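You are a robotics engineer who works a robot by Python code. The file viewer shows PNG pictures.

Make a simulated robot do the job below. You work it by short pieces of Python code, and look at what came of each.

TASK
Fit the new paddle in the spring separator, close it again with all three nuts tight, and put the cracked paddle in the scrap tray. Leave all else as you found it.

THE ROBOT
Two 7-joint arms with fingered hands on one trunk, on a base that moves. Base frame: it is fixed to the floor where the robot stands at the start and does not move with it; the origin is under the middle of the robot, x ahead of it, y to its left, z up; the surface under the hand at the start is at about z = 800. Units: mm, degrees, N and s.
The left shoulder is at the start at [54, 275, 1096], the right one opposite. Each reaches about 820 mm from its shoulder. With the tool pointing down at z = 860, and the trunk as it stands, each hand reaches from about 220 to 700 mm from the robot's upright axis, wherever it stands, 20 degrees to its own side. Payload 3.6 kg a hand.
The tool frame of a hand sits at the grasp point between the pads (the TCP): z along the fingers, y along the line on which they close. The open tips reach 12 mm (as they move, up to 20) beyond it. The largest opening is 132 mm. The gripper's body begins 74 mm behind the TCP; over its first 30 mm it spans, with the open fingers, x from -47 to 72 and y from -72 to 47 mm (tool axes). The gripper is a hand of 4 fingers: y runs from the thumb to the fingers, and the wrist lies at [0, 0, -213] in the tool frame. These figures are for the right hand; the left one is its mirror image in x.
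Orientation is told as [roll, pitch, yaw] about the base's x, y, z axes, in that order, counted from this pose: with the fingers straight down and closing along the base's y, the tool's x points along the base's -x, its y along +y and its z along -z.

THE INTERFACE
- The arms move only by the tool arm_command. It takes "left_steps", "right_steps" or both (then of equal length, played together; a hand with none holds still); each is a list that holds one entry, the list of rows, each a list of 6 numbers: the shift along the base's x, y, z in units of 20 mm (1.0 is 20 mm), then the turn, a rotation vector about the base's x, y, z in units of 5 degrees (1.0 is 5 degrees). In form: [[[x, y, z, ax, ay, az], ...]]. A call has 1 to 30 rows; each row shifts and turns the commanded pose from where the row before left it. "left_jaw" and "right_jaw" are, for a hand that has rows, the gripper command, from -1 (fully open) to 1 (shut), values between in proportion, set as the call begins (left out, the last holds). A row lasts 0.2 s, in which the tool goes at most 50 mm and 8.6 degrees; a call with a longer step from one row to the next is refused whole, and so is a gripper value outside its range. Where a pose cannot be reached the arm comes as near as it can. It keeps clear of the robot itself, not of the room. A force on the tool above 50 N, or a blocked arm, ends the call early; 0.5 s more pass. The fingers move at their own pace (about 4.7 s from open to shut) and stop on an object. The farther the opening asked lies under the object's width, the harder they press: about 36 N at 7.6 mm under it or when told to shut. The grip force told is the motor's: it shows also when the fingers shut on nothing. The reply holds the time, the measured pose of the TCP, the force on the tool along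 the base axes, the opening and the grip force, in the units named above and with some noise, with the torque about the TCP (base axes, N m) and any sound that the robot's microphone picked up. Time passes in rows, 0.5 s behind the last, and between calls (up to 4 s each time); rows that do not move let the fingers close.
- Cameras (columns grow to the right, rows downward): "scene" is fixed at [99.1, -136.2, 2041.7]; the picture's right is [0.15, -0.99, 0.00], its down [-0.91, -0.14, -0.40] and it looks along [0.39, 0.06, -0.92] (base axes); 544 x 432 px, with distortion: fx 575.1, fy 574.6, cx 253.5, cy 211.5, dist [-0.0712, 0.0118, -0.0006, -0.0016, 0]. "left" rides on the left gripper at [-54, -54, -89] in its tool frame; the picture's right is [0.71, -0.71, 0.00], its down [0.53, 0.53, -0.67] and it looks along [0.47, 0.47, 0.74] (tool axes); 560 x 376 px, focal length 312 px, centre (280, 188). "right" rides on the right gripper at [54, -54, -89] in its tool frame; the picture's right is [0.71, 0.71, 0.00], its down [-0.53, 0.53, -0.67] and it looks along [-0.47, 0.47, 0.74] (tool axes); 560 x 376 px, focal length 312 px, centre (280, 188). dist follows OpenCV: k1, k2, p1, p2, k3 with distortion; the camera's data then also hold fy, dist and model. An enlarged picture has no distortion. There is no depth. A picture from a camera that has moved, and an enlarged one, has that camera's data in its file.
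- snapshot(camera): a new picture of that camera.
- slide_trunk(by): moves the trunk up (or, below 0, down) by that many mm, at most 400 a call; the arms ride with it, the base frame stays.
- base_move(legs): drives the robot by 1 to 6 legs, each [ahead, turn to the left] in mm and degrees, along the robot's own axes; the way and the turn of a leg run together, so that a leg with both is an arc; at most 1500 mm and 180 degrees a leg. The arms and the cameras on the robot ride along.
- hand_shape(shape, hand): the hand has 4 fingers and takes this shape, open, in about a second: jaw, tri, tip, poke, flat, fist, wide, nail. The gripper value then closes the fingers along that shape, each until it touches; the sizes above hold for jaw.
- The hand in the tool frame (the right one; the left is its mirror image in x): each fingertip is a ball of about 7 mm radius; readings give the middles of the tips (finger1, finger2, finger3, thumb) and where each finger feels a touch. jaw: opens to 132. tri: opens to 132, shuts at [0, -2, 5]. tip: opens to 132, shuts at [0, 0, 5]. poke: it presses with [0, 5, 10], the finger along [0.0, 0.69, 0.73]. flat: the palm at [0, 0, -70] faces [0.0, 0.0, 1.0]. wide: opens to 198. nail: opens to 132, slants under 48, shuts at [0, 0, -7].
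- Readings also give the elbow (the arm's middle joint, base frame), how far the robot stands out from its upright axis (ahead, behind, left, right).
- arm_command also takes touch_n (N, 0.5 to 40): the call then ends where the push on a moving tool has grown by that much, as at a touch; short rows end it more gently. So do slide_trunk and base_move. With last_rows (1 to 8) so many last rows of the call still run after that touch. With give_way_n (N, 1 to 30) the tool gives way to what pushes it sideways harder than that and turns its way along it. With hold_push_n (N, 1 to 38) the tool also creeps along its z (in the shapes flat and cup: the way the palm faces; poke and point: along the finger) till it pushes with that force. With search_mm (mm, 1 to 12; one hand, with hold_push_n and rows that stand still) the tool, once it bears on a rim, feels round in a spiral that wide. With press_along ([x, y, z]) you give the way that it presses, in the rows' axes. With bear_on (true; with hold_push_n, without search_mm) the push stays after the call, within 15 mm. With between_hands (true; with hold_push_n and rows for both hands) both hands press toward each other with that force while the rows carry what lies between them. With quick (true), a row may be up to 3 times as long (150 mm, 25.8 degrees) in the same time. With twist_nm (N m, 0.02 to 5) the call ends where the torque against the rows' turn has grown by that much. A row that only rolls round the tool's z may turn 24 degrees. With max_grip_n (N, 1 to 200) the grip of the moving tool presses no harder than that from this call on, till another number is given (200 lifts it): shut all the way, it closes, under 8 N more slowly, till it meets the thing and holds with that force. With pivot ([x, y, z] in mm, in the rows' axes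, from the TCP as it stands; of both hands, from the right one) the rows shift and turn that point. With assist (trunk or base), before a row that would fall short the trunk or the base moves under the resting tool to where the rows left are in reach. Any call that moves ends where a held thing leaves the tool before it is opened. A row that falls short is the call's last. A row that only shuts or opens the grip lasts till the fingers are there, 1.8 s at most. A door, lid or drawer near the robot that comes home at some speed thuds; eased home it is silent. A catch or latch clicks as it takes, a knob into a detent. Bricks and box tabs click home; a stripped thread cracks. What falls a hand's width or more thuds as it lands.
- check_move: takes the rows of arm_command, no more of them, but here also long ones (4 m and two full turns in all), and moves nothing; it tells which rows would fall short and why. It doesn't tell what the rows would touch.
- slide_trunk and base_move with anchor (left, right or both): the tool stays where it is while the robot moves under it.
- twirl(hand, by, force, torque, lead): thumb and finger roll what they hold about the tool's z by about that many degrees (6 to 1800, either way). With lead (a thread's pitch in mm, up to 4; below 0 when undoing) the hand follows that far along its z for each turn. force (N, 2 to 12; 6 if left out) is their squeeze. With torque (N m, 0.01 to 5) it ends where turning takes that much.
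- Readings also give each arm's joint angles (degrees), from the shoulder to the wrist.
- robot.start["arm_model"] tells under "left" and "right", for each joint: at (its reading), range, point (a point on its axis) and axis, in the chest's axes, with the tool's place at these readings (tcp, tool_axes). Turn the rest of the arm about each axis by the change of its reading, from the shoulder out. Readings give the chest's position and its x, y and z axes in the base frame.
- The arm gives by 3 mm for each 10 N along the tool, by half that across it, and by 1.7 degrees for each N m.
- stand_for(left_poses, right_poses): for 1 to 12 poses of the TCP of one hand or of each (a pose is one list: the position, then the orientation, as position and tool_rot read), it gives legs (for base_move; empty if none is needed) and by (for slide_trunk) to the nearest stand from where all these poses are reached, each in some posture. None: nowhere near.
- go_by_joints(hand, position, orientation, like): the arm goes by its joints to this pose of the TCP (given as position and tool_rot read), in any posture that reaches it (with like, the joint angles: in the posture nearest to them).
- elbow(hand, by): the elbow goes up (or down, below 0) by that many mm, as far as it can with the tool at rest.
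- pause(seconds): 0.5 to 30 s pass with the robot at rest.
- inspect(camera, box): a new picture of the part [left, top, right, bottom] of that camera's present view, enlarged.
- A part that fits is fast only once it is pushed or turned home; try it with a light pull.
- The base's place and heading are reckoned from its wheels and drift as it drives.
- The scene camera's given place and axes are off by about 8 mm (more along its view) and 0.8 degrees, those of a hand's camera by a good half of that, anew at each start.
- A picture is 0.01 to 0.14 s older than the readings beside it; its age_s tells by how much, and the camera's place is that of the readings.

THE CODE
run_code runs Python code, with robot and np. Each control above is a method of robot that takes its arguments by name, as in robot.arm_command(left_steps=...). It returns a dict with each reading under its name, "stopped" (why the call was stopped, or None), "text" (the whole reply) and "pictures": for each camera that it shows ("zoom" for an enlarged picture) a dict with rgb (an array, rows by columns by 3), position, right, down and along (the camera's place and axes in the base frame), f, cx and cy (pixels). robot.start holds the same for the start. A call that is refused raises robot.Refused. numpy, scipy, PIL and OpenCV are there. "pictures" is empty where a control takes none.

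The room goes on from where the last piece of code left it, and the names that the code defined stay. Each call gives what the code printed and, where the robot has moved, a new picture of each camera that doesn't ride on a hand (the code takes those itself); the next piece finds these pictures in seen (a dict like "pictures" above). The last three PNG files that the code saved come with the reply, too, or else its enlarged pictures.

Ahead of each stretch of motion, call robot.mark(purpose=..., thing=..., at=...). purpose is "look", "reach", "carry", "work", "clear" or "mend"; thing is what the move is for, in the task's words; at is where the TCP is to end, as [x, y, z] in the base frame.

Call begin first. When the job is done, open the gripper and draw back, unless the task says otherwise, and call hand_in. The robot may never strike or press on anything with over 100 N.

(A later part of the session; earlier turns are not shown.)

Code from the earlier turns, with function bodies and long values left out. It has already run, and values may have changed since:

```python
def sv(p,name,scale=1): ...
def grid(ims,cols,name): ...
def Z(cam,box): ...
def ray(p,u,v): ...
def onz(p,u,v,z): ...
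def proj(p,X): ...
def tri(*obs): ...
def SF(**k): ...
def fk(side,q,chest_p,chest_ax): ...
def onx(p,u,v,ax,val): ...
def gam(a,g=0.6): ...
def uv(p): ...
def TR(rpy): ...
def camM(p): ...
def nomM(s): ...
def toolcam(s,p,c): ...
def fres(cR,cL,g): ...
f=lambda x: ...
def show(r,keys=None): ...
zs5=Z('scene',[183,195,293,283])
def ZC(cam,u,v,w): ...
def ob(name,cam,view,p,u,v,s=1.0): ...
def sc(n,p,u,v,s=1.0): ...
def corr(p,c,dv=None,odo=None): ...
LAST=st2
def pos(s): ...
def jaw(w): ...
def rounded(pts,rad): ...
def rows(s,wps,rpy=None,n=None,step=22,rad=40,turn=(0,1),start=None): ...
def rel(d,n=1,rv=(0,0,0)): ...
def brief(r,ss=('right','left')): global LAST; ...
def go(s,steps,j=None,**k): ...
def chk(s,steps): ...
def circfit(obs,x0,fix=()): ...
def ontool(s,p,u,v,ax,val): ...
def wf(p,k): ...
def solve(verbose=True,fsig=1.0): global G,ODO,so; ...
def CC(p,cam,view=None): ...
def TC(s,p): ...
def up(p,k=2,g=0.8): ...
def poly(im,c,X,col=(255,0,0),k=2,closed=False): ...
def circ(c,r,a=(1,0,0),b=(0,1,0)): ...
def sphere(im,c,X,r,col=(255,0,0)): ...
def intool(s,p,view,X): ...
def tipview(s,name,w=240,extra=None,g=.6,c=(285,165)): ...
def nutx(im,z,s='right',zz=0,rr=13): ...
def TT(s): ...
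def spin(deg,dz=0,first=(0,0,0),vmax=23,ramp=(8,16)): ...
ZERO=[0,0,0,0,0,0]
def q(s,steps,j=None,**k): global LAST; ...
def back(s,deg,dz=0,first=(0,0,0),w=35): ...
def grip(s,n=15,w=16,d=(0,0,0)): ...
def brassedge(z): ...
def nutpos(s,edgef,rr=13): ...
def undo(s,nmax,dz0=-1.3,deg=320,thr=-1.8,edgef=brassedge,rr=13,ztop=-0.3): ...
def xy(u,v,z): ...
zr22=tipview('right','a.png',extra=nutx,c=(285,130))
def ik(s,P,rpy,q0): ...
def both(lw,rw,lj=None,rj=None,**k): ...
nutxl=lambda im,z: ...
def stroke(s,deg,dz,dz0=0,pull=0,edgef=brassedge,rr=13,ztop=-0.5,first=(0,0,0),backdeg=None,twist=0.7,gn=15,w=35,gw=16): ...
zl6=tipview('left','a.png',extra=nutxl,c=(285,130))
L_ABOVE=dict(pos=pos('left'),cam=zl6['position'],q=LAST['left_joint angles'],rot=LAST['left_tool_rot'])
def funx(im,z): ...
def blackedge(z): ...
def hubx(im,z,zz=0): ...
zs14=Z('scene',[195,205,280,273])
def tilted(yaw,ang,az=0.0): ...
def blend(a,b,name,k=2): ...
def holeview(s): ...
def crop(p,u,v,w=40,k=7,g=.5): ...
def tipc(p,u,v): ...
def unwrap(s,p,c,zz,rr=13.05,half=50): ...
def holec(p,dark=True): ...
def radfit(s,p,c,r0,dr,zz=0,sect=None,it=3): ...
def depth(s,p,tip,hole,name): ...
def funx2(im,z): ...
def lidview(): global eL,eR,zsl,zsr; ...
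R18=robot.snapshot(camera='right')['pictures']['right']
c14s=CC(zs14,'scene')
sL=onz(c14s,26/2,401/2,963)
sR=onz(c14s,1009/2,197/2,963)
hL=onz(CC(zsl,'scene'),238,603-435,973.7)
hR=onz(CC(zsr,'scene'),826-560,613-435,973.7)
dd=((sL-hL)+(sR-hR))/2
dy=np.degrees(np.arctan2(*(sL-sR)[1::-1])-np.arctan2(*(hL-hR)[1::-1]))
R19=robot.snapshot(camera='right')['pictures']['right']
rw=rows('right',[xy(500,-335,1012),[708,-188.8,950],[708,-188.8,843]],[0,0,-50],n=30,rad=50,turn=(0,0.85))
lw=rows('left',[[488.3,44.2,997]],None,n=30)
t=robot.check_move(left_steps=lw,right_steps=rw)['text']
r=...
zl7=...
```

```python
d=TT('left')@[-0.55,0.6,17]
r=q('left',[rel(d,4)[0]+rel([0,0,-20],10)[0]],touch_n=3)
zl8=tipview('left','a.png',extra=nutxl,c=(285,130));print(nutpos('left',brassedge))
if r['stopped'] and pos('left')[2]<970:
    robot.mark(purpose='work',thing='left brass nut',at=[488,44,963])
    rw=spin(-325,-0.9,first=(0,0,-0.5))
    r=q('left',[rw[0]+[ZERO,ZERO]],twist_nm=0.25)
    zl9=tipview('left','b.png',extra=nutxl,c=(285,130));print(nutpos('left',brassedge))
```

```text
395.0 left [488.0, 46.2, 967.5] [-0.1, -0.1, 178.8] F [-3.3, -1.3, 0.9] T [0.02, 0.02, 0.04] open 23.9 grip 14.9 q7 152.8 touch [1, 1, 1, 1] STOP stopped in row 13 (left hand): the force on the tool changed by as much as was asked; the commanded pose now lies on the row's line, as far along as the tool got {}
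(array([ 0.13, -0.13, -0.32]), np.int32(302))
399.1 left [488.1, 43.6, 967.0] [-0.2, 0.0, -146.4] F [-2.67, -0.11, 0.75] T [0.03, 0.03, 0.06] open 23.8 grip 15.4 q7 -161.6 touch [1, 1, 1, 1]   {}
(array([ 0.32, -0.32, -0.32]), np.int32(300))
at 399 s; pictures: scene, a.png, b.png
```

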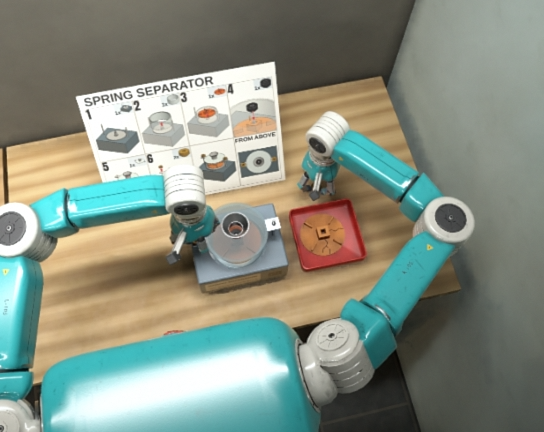

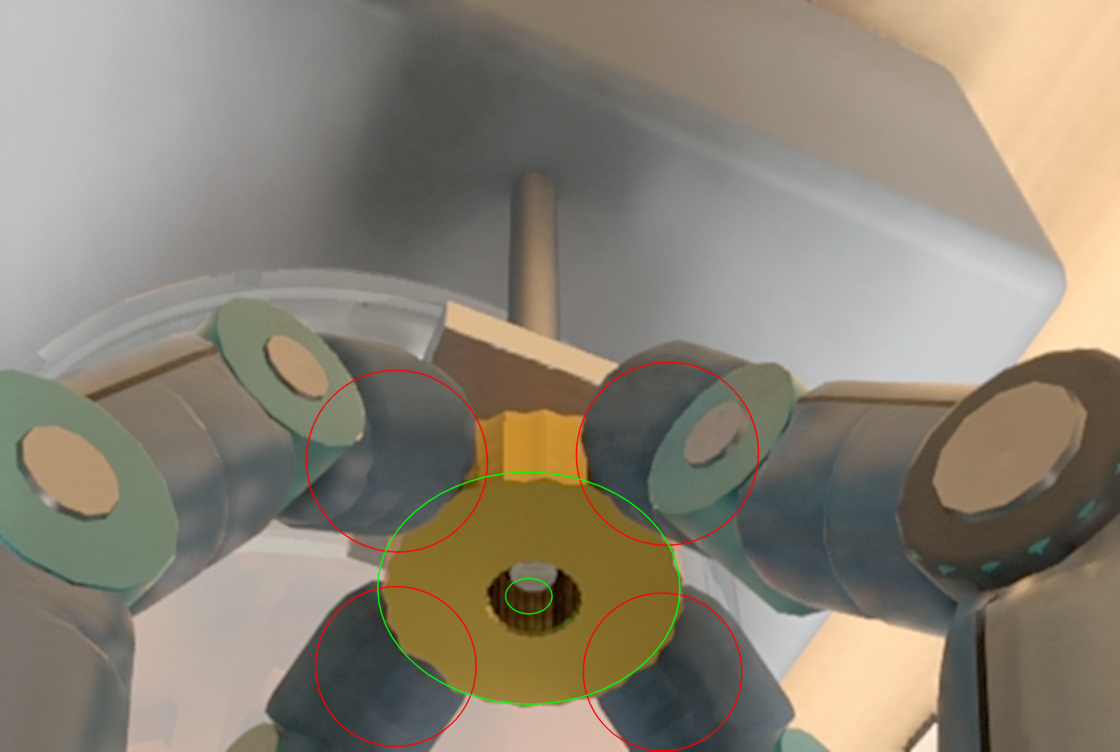

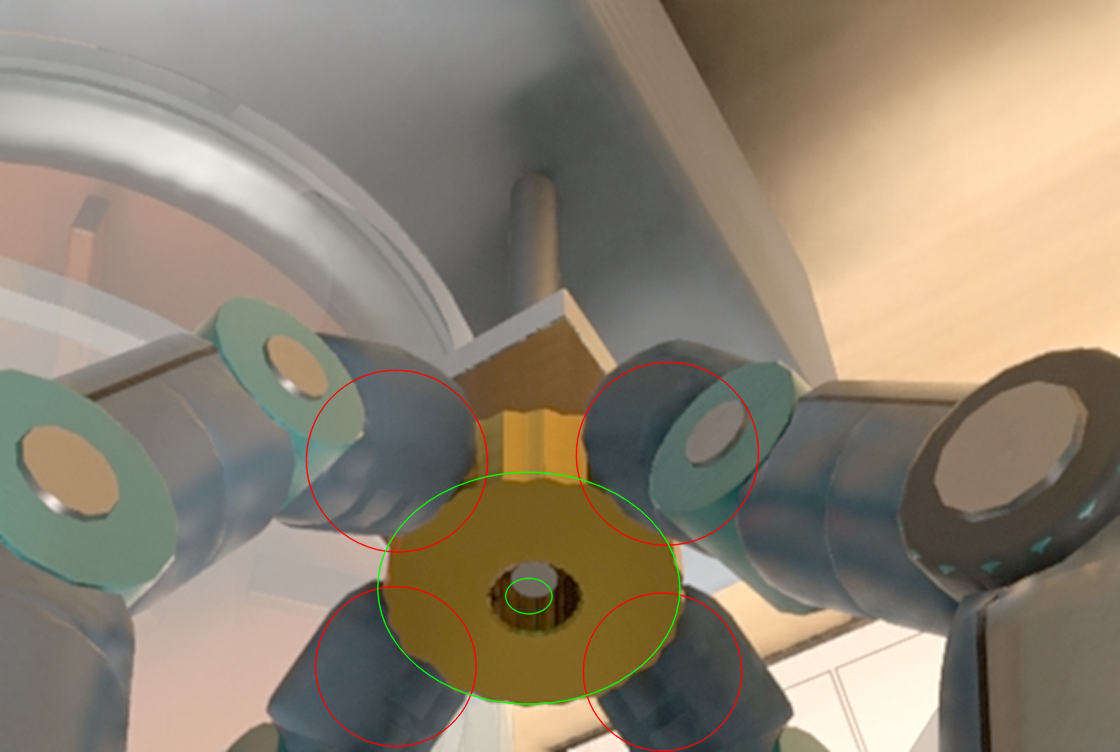

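```python
for i in range(3):
    r=stroke('left',-325,-0.9,dz0=0.2 if i==0 else 0,edgef=None,first=(-0.4,0,0) if i==0 else (0,0,0),twist=0.2)
    if r is None:break
    print('   ',nutpos('left',brassedge))
zl10=tipview('left','a.png',extra=nutxl)
```

```text
404.0 left [487.7, 44.5, 966.9] [0.2, -0.1, 179.0] F [-0.4, 0.3, 0.0] T [-0.01, -0.04, 0.0] open 35.7 grip 0.0 q7 153.9 touch []   {}
405.0 left [487.5, 43.8, 966.5] [0.1, -0.1, 178.9] F [0.58, -0.27, 0.2] T [0.0, -0.03, 0.02] open 24.3 grip 10.8 q7 153.7 touch [1, 1, 1, 1]   {}
408.7 left [489.2, 43.0, 965.0] [0.2, 0.1, -146.2] F [0.9, -2.7, 0.4] T [-0.07, 0.0, 0.05] open 24.3 grip 11.1 q7 -161.4 touch [1, 1, 1, 1]   {}
    (array([ 0.5 , -0.5 , -0.06]), np.int32(302))
413.5 left [488.2, 43.4, 965.2] [0.1, 0.0, 178.7] F [0.4, 1.1, 0.6] T [-0.04, 0.02, -0.01] open 36.4 grip 0.0 q7 154.2 touch []   {}
414.9 left [488.2, 45.3, 964.3] [0.1, 0.0, 178.8] F [0.29, 0.0, 0.11] T [-0.03, -0.01, 0.02] open 23.4 grip 10.6 q7 154.3 touch [1, 1, 1, 1]   {}
418.6 left [488.1, 44.2, 964.2] [0.0, 0.1, -146.5] F [0.4, 0.5, 0.5] T [-0.03, -0.01, 0.0] open 23.0 grip 10.4 q7 -161.6 touch [1, 1, 1, 1]   {}
    (array([ 0.26, -0.26, -1.11]), np.int32(302))
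423.5 left [487.7, 45.5, 962.4] [0.1, 0.0, 178.9] F [-0.1, -0.6, 0.1] T [-0.01, 0.0, 0.0] open 35.0 grip 0.0 q7 154.6 touch []   {}
424.6 left [489.4, 44.0, 962.8] [0.1, 0.0, 178.7] F [0.4, 0.14, 0.43] T [0.0, -0.01, 0.03] open 24.3 grip 10.7 q7 154.5 touch [1, 1, 1, 1]   {}
428.2 left [488.9, 43.2, 962.6] [0.2, 0.2, -146.4] F [3.2, 0.3, 0.1] T [-0.02, -0.03, 0.04] open 24.0 grip 15.0 q7 -161.4 touch [1, 1, 1, 1]   {}
    (array([ 0.32, -0.32, -1.11]), np.int32(304))
at 428 s; pictures: scene, a.png
```

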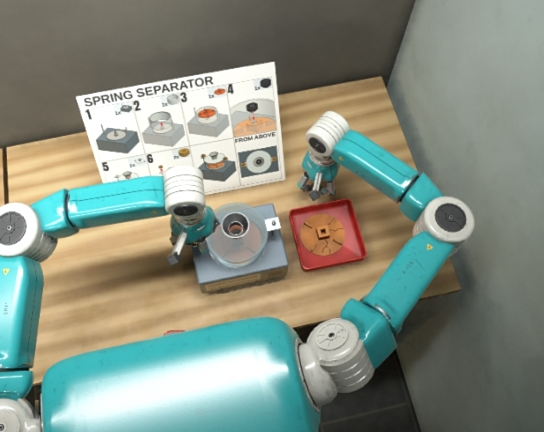

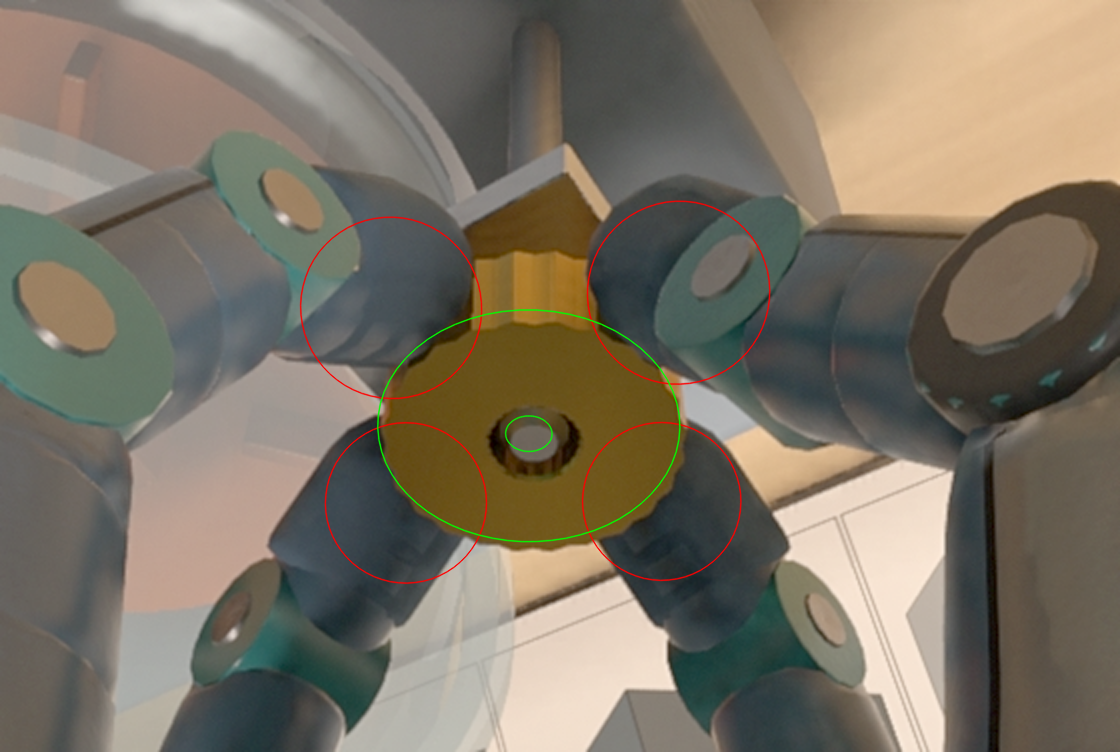

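```python
depth('left',zl10,np.array((534,442))/2,np.array((534,442))/2,'L 1300')
r=back('left',230,0.3)
r=q('left',[[ZERO,ZERO]],jaw(12),max_grip_n=20);y0=LAST['left_tool_rot'][2]
r=q('left',rel([0,0,-0.5],22,[0,0,-220]),twist_nm=0.27)
print('turned',(y0-LAST['left_tool_rot'][2])%360)
zl11=tipview('left','a.png',extra=nutxl)
def depth2(s,p,name):
    a,b,c=brassedge(p);x,_=nutpos(s,brassedge);u,v=proj(TC(s,p),x)[0];depth(s,p,(u,v+1),(u,v),name)
depth2('left',zl11,'L now')
```

```text
L 1300 tip below top 0.214 (hole -0.219) side 0.002  r 2.08 13.09 phase -7.1 res 0.03 0.06
432.0 left [487.5, 44.3, 962.5] [0.2, 0.1, 84.0] F [-0.6, 0.4, -0.2] T [-0.01, 0.01, -0.01] open 35.4 grip 0.0 q7 65.5 touch []   {}
433.1 left [487.4, 43.9, 961.3] [0.2, 0.1, 83.8] F [0.9, -0.45, 0.51] T [0.03, -0.01, -0.02] open 22.1 grip 10.8 q7 65.2 touch [1, 1, 1, 1]   {}
437.9 left [488.6, 44.7, 960.8] [0.4, 0.1, -136.4] F [2.5, 2.4, 0.3] T [0.02, -0.03, 0.05] open 22.0 grip 20.4 q7 -151.4 touch [1, 1, 1, 1]   {}
turned 220.2
L now tip below top -0.426 (hole -0.829) side -0.008  r 2.12 13.18 phase 6.4 res 0.04 0.06
at 438 s; pictures: scene, a.png
```

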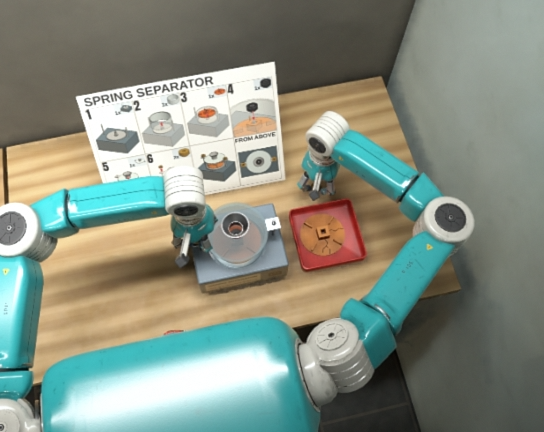

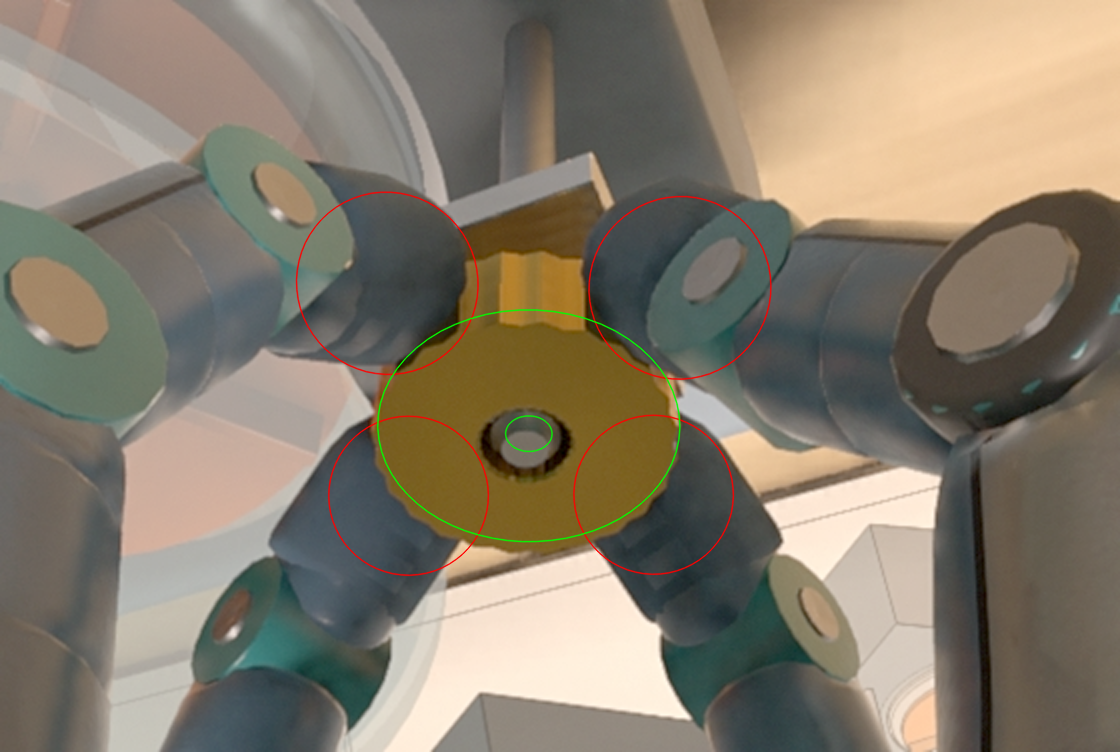

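```python
r=back('left',240,0.4,first=(0.4,0.4,0))
r=q('left',[[ZERO,ZERO]],jaw(12),max_grip_n=20);y0=LAST['left_tool_rot'][2]
r=q('left',rel([0,0,-0.6],30,[0,0,-240]),twist_nm=0.25)
print('turned',(y0-LAST['left_tool_rot'][2])%360)
zl12=tipview('left','a.png',extra=nutxl);depth2('left',zl12,'L now')
```

```text
442.0 left [487.6, 44.5, 961.6] [-0.1, -0.2, 103.9] F [-0.1, -0.1, -0.3] T [0.01, 0.03, 0.0] open 35.2 grip 0.1 q7 84.9 touch []   {}
443.8 left [488.0, 44.8, 961.1] [-0.2, 0.1, 103.5] F [1.0, 0.02, 0.11] T [0.0, -0.04, -0.04] open 22.6 grip 19.8 q7 84.7 touch [1, 1, 1, 1]   {}
450.0 left [488.6, 45.0, 961.8] [-0.3, 0.1, -115.2] F [0.9, -0.3, 0.1] T [-0.03, -0.01, 0.11] open 22.8 grip 20.2 q7 -130.6 touch [1, 1, 1, 1] STOP stopped in row 29 (left hand): the torque grew by the amount asked; the commanded pose is now the measured one {}
turned 218.7
L now tip below top -1.039 (hole -1.047) side 0.052  r 2.11 13.09 phase -4.7 res 0.03 0.07
at 450 s; pictures: scene, a.png
```

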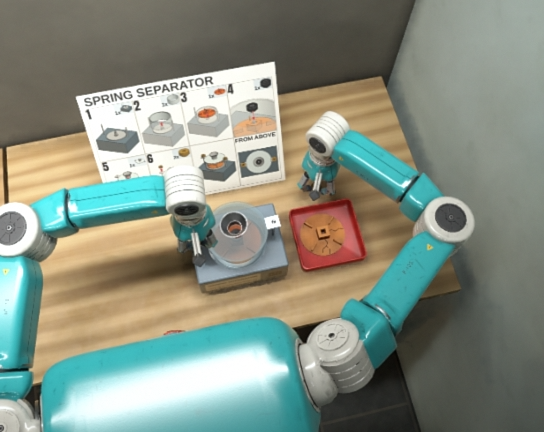

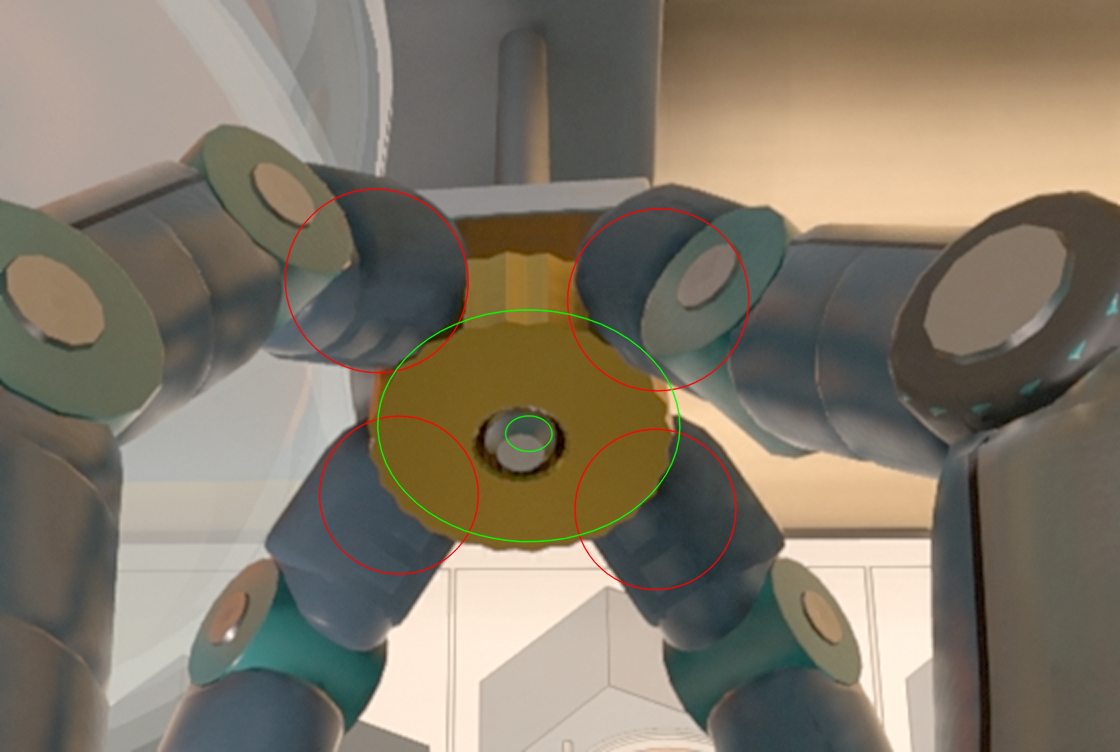

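```python
zsr2=ZC('scene',274,222,40);grid([gam(zsr['rgb'],.7),zsr2['rgb']],2,'a.png');zs17=Z('scene',[183,195,293,283]);sv(zs17,'b.png',2)
```

```text
at 450 s; pictures: a.png, b.png
```

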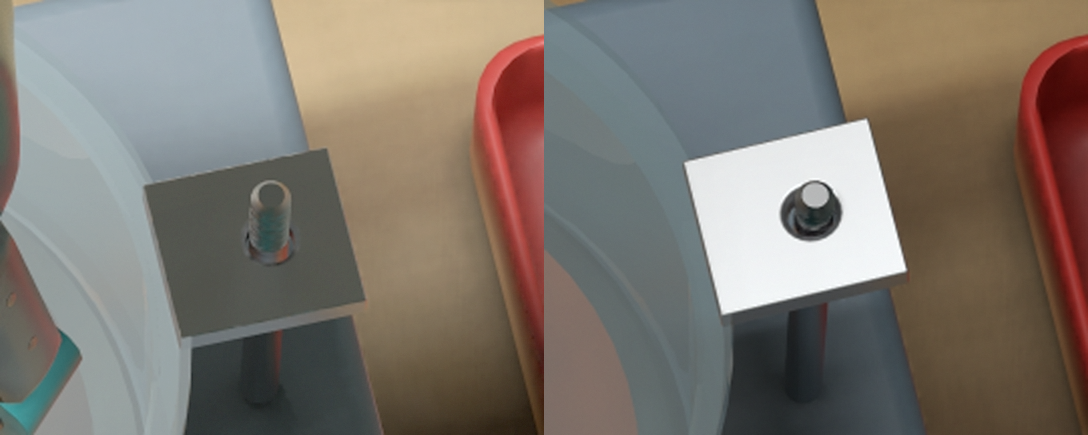

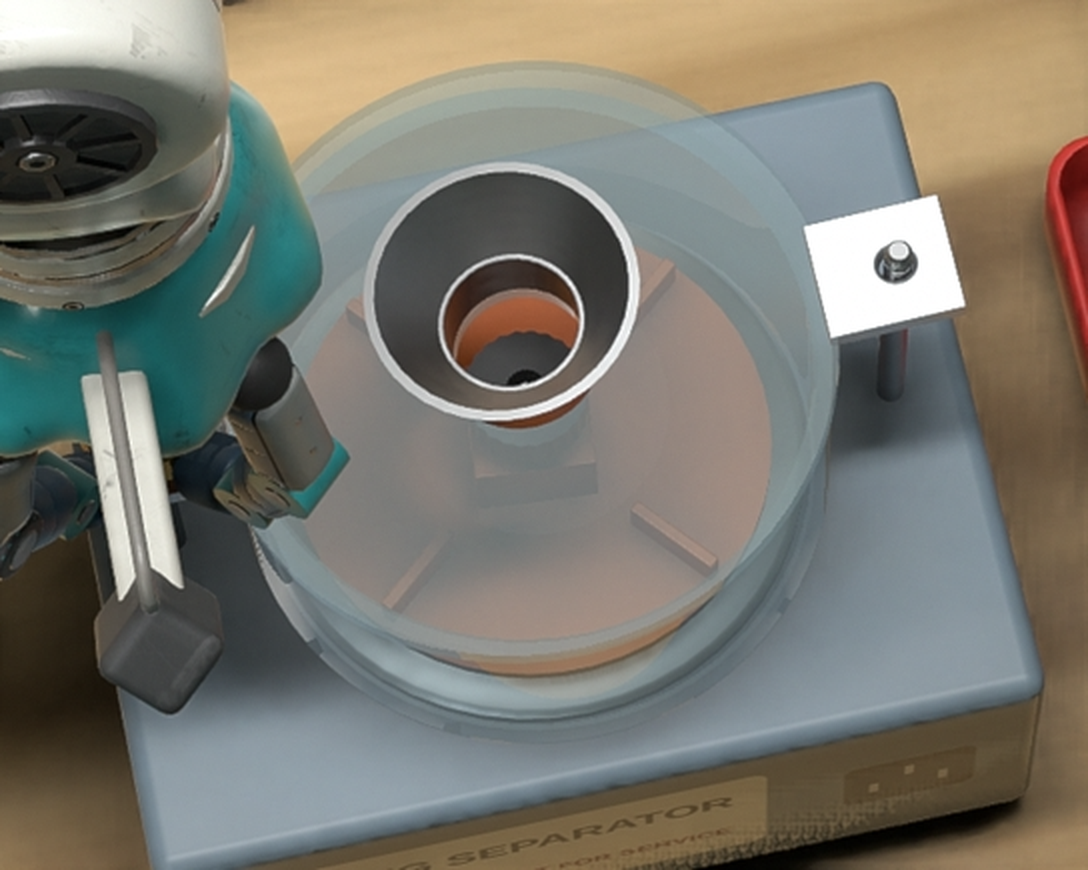

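```python
robot.mark(purpose='mend',thing='left brass nut',at=[488,44,963])
r=q('left',spin(305,0.85),twist_nm=0.6)
zl13=tipview('left','a.png',extra=nutxl);depth2('left',zl13,'L now')
zsr3=ZC('scene',274,222,40);grid([gam(zsr['rgb'],.7),zsr3['rgb']],2,'b.png');zs17=Z('scene',[183,195,293,283]);blend(zs5,zs17,'c.png')
```

```text
453.4 left [489.7, 44.9, 962.1] [-0.2, 0.1, -169.9] F [2.5, 1.8, 0.0] T [0.03, 0.06, -0.01] open 22.4 grip 20.3 q7 167.6 touch [1, 1, 1, 1]   {}
L now tip below top -0.175 (hole -0.611) side 0.092  r 2.11 13.07 phase -2.8 res 0.04 0.06
at 453 s; pictures: scene, a.png, b.png, c.png
```

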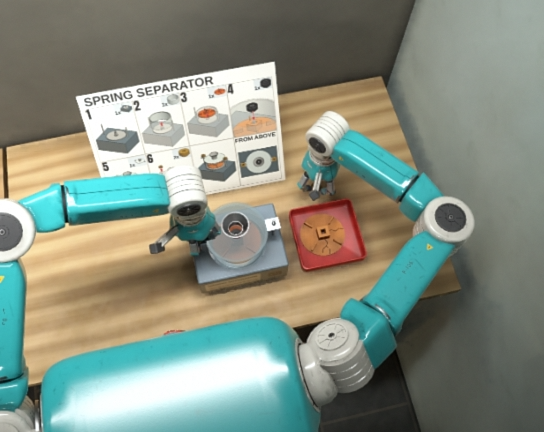

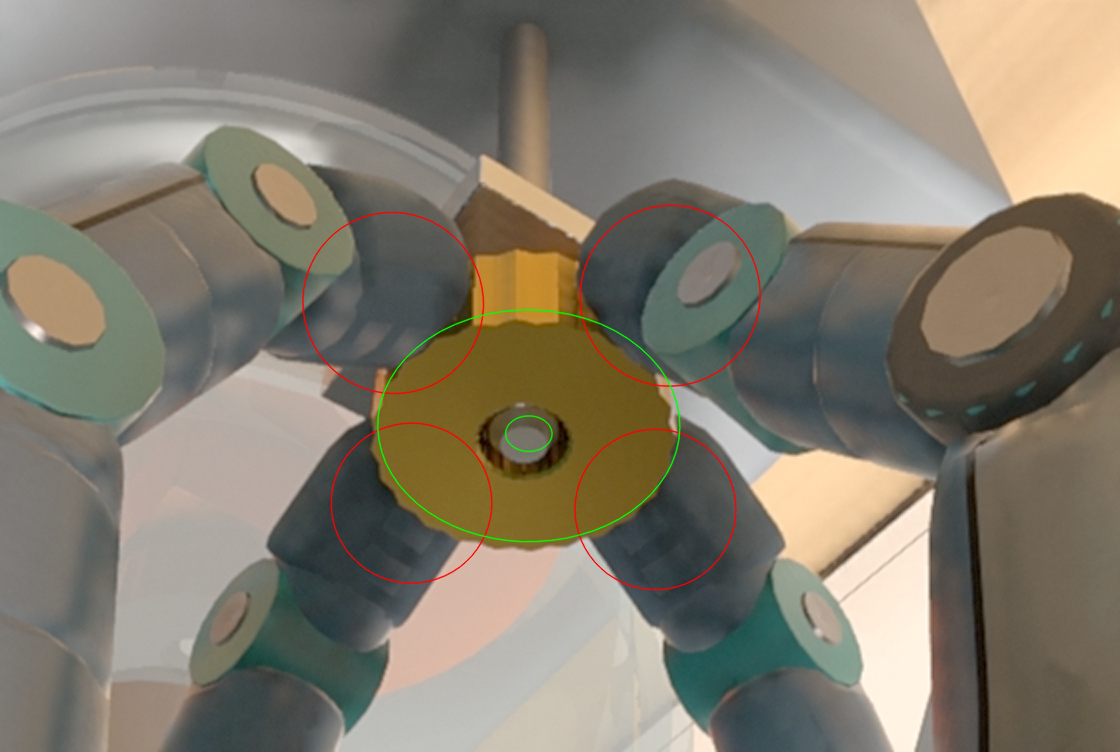

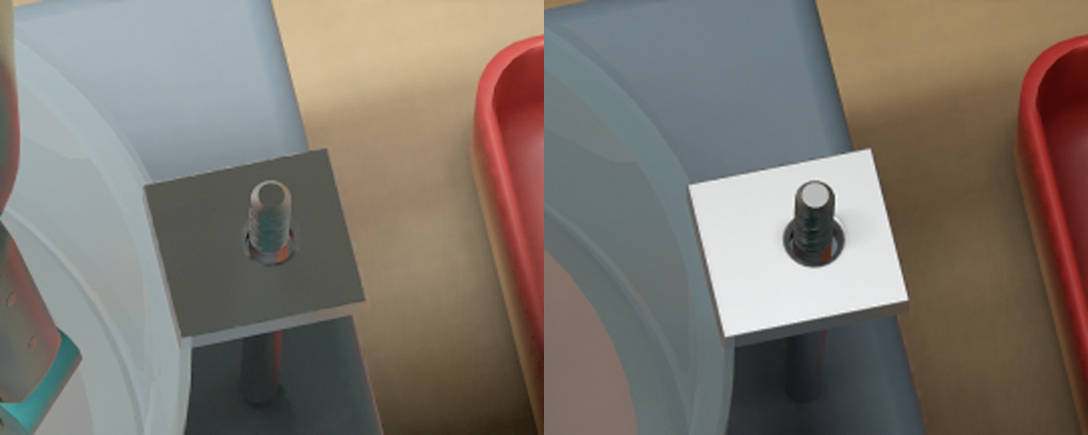

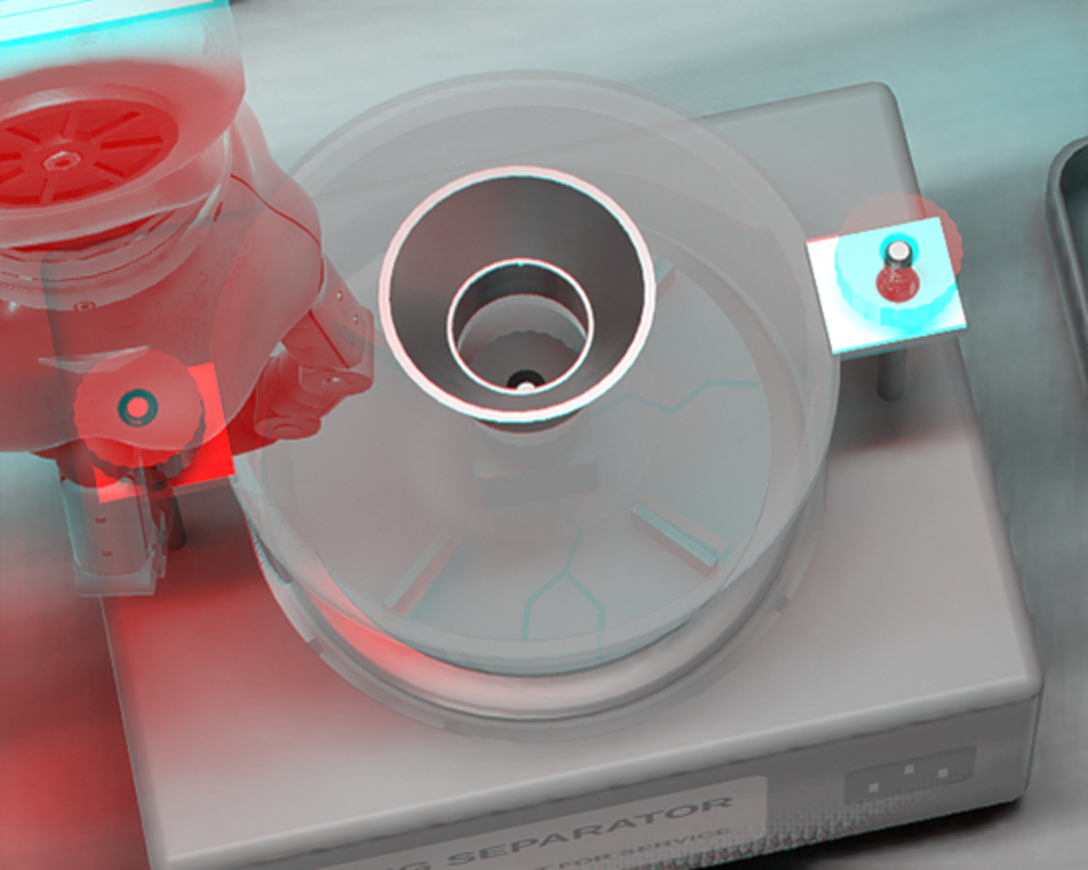

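```python
robot.mark(purpose='reach',thing='right brass nut',at=[708,-189,814])
zr45=ZC('right',285,130,240);tc=TC('right',zr45);a,b,c=brassedge(zr45);print(a,b,c,pos('right'))
x0=onz(tc,551/2,396/2,28.5);fit=radfit('right',zr45,x0,13,0.9,zz=28.5);print(x0,fit)
d=TT('right')@[fit[0][0]*0.7,fit[0][1]*0.7,0];d[2]=814.6-pos('right')[2];print(d)
if np.abs(d[:2]).max()<2.5 and abs(fit[1]-13)<0.3:
    r=q('right',rows('right',[pos('right')+d],[0,0,-50.3],n=4),touch_n=3)
    print(nutpos('right',brassedge))
    r=q('right',[[ZERO,ZERO]],jaw(16),max_grip_n=15);print(nutpos('right',brassedge),r['right_fingertips'])
z=tipview('right','a.png',extra=nutx)
p0=pos('right');seg=lambda d,rz=0:[float(v)/20 for v in d]+[0,0,rz/5]
tst=[seg([0,0,180]),seg([545.7-p0[0],-104.3-p0[1],0],33),seg([0,0,963-p0[2]-180])]+[seg([0,0,0],-16)]*20
print(robot.check_move(right_steps=[tst])['text'])
```

```text
414 688 504 [ 707.5 -190.3  844.3]
[-0.36  0.69 28.5 ] (array([-0.15,  0.57]), np.float64(12.857900446261107), np.float64(-4.76464648790112), np.float64(0.03155596821008544))
[  0.37   0.18 -29.7 ]
455.2 right [706.9, -188.1, 814.5] [-0.1, -0.2, -50.3] F [-1.4, -0.5, 0.6] T [0.0, -0.03, -0.01] open 36.1 grip 0.0 q7 -160.6 touch []   {}
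(array([-0.53, -0.53, -1.4 ]), np.int32(324))
456.4 right [706.6, -188.5, 814.3] [-0.2, 0.0, -50.3] F [0.18, -0.01, 0.06] T [0.0, -0.04, -0.01] open 22.7 grip 14.3 q7 -160.7 touch [1, 1, 1, 1]   {}
(array([-0.14, -0.14, -2.13]), np.int32(326)) [[15.8, -0.5, 5.1], [-0.3, 17.0, 5.3], [-16.5, -0.1, 4.9], [-0.2, -16.0, 3.0]]
every row is in reach
right fingertips at the last pose, as now bent (base frame): [[532.0, -111.0, 958.0], [540.0, -89.0, 958.0], [563.0, -98.0, 958.0], [553.0, -120.0, 959.0]]
at 456 s; pictures: scene, a.png
```

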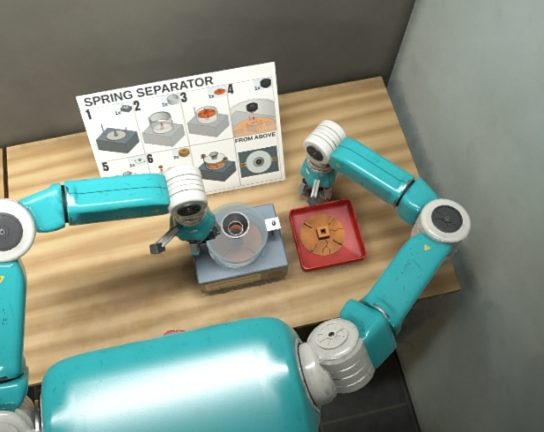

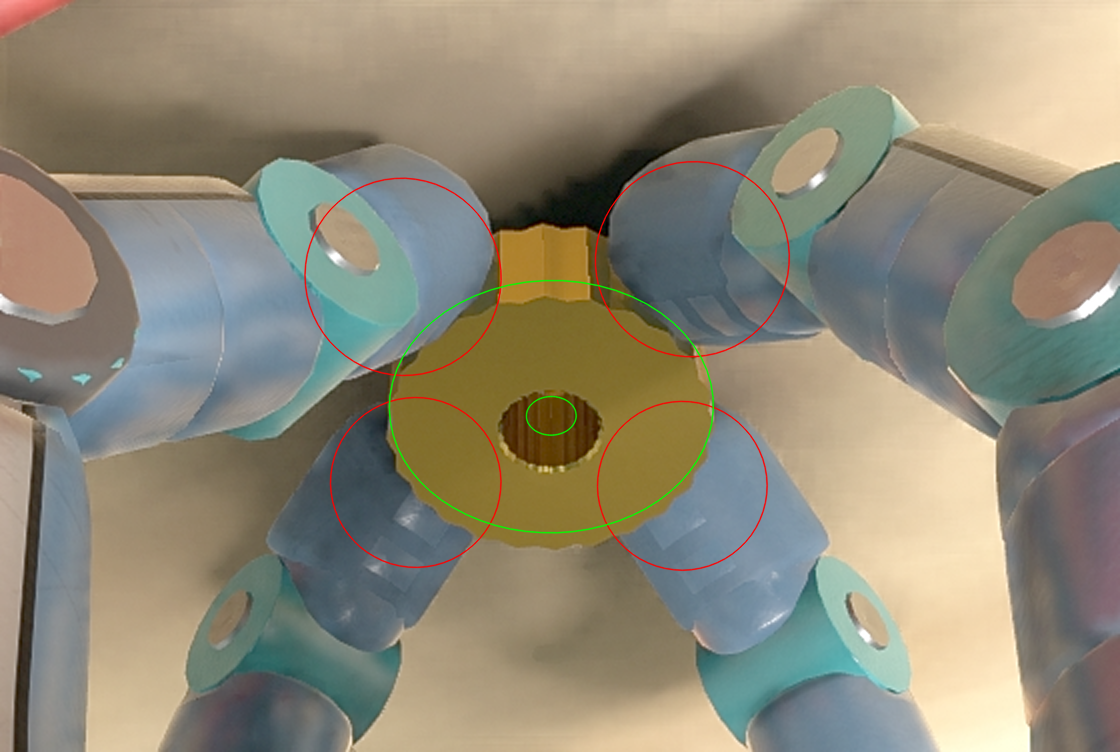

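```python
c14s=CC(zs14,'scene');print('camera box radius',[[round(float(np.linalg.norm(onz(c14s,u/2,v/2,zc_)[:2]-[517.4,-29.2]))) for u,v in ((750,650),(830,670),(872,575))] for zc_ in (1005,1020,1035)],'body',[round(float(np.linalg.norm(onz(c14s,u/2,v/2,1015)[:2]-[517.4,-29.2]))) for u,v in ((222,170),(790,190),(300,370))])
robot.mark(purpose='carry',thing='right brass nut',at=[546,-104,966])
rw=rows('right',[pos('right')+[0,0,130],[570,-116,1002],[545.8,-104.2,998]],[0,0,-19.7],rad=60,turn=(0.15,0.9));t=robot.check_move(right_steps=rw)['text'];print(t)
if 'short' not in t:r=go('right',rw)
zr46=tipview('right','a.png',extra=lambda im,z:(nutx(im,z,'right',0),poly(im,TC('right',z),circ([0,0,pos('right')[2]-963],2),(0,255,255))),c=(285,130));blend(zr22,zr46,'b.png');print(zr46['position'],zr22['position'])
sv(Z('scene',[140,130,330,280]),'c.png',2)
```

```text
camera box radius [[84, 92, 84], [89, 97, 88], [94, 102, 93]] body [43, 43, 45]
every row is in reach
right fingertips at the last pose, as now bent (base frame): [[532.0, -100.0, 993.0], [553.0, -89.0, 993.0], [563.0, -111.0, 993.0], [542.0, -120.0, 994.0]]
t 459.7 stopped None chest [138.1, -2.5, 1071.2]
  right [547.2, -105.9, 998.8] [-0.1, -0.1, -19.8] F [0.6, 0.4, -0.3] T [0.02, -0.02, 0.02] open 22.7 grip 15.2 
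   tips [[15.8, -0.5, 5.1], [-0.3, 17.0, 5.3], [-16.5, -0.1, 4.9], [-0.2, -16.0, 3.0]] q [80.4, 68.1, -45.7, 124.2, -72.3, 105.9, -152.7] elbow uv [ 372.07 -561.86]
  * left_touch [[-12.9, -0.7, 4.5], [0.9, 13.1, 3.5], [13.6, -0.2, 3.6], [-0.1, -13.3, 5.2]]
  * right_touch [[11.7, 0.5, 4.4], [0.5, 13.6, 5.5], [-14.4, -0.8, 5.0], [0.4, -12.3, 3.9]]
  * right joints allow a turn about the tool's z of [330.0, -20.0]
[ 477.4 -136.6 1087.3] [ 475.1 -135.2 1084.9]
at 460 s; pictures: scene, a.png, b.png, c.png
```

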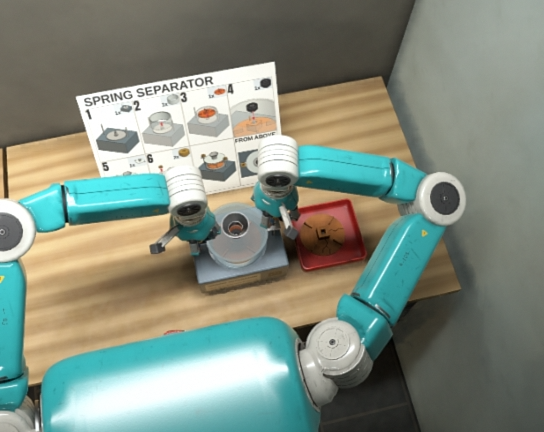

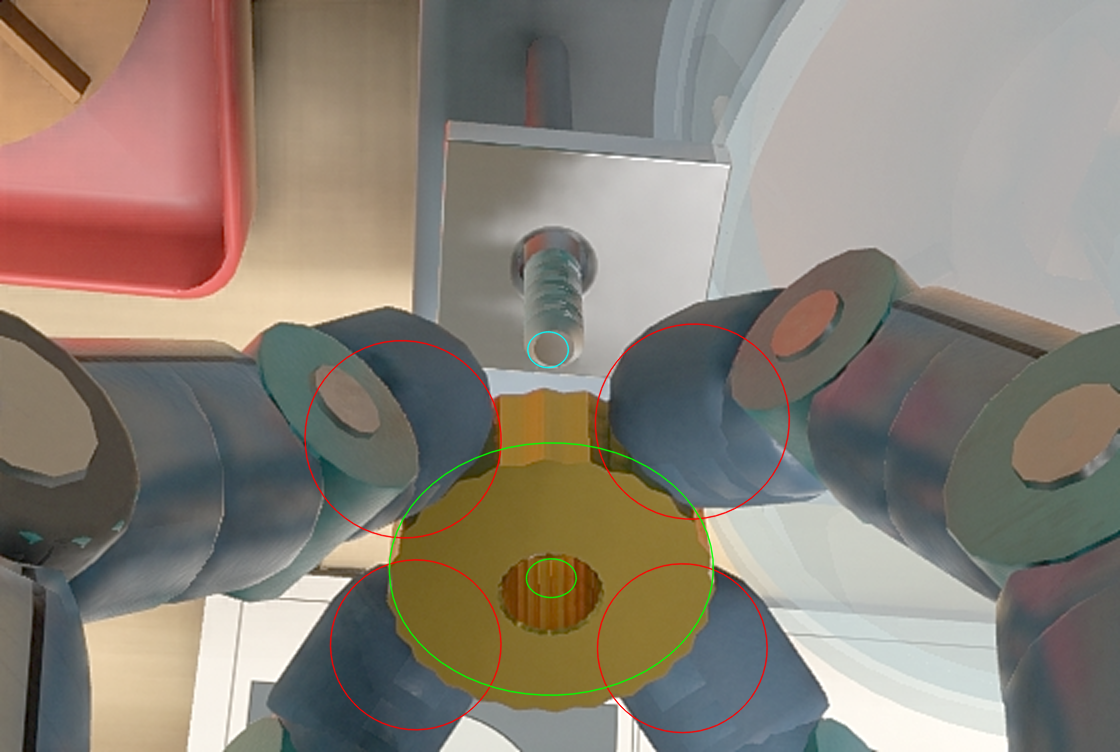

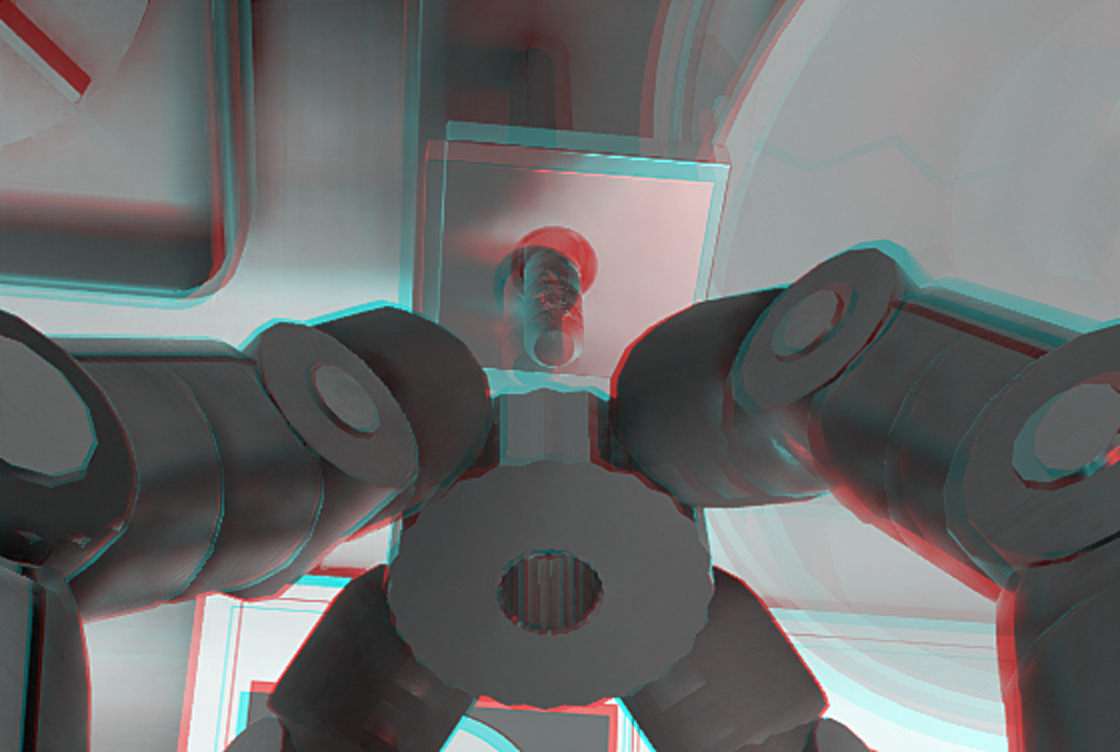

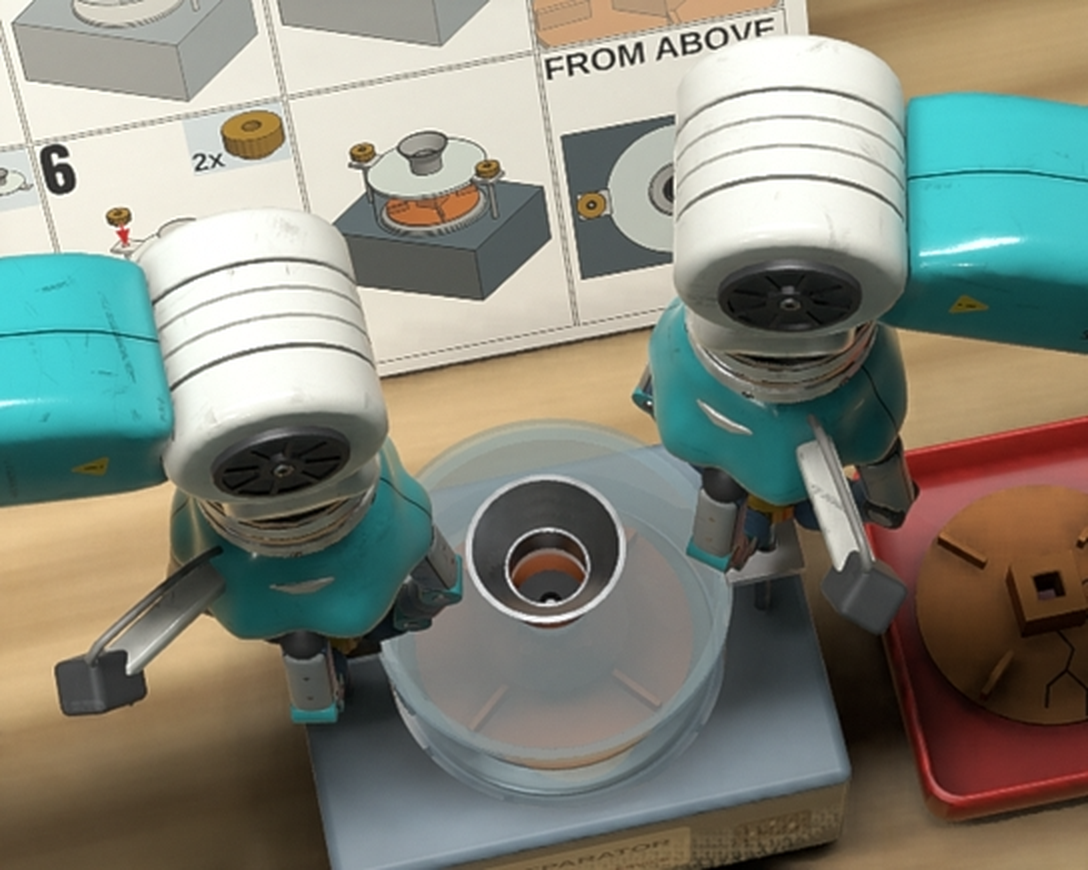

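```python
d=TT('right')@[0.4,0.2,19]
r=q('right',[rel(d,4,[0,0,2])[0]+rel([0,0,-20],10)[0]],touch_n=3)
zr47=tipview('right','a.png',extra=nutx);print(nutpos('right',brassedge))
if r['stopped'] and pos('right')[2]<969:
    robot.mark(purpose='work',thing='right brass nut',at=[546,-104,962])
    rw=spin(-322,-0.9,first=(0,0,-0.4));t=robot.check_move(right_steps=rw)['text'];print(t)
    if 'short' not in t:
        r=q('right',[rw[0]+[ZERO,ZERO]],twist_nm=0.25);print(r['left_mean force'])
    zr48=tipview('right','b.png',extra=nutx);print(nutpos('right',brassedge))
```

```text
461.7 right [545.7, -104.4, 976.0] [-0.1, 0.1, -18.0] F [-0.7, -0.3, 0.0] T [0.01, -0.01, 0.0] open 22.7 grip 15.0 q7 -154.8 touch [1, 1, 1, 1] STOP stopped in row 8 (right hand): the force on the tool changed by as much as was asked; the commanded pose now lies on the row's line, as far along as the tool got {}
(array([-0.09, -0.08, -1.89]), np.int32(324))
at 462 s; pictures: scene, a.png
```

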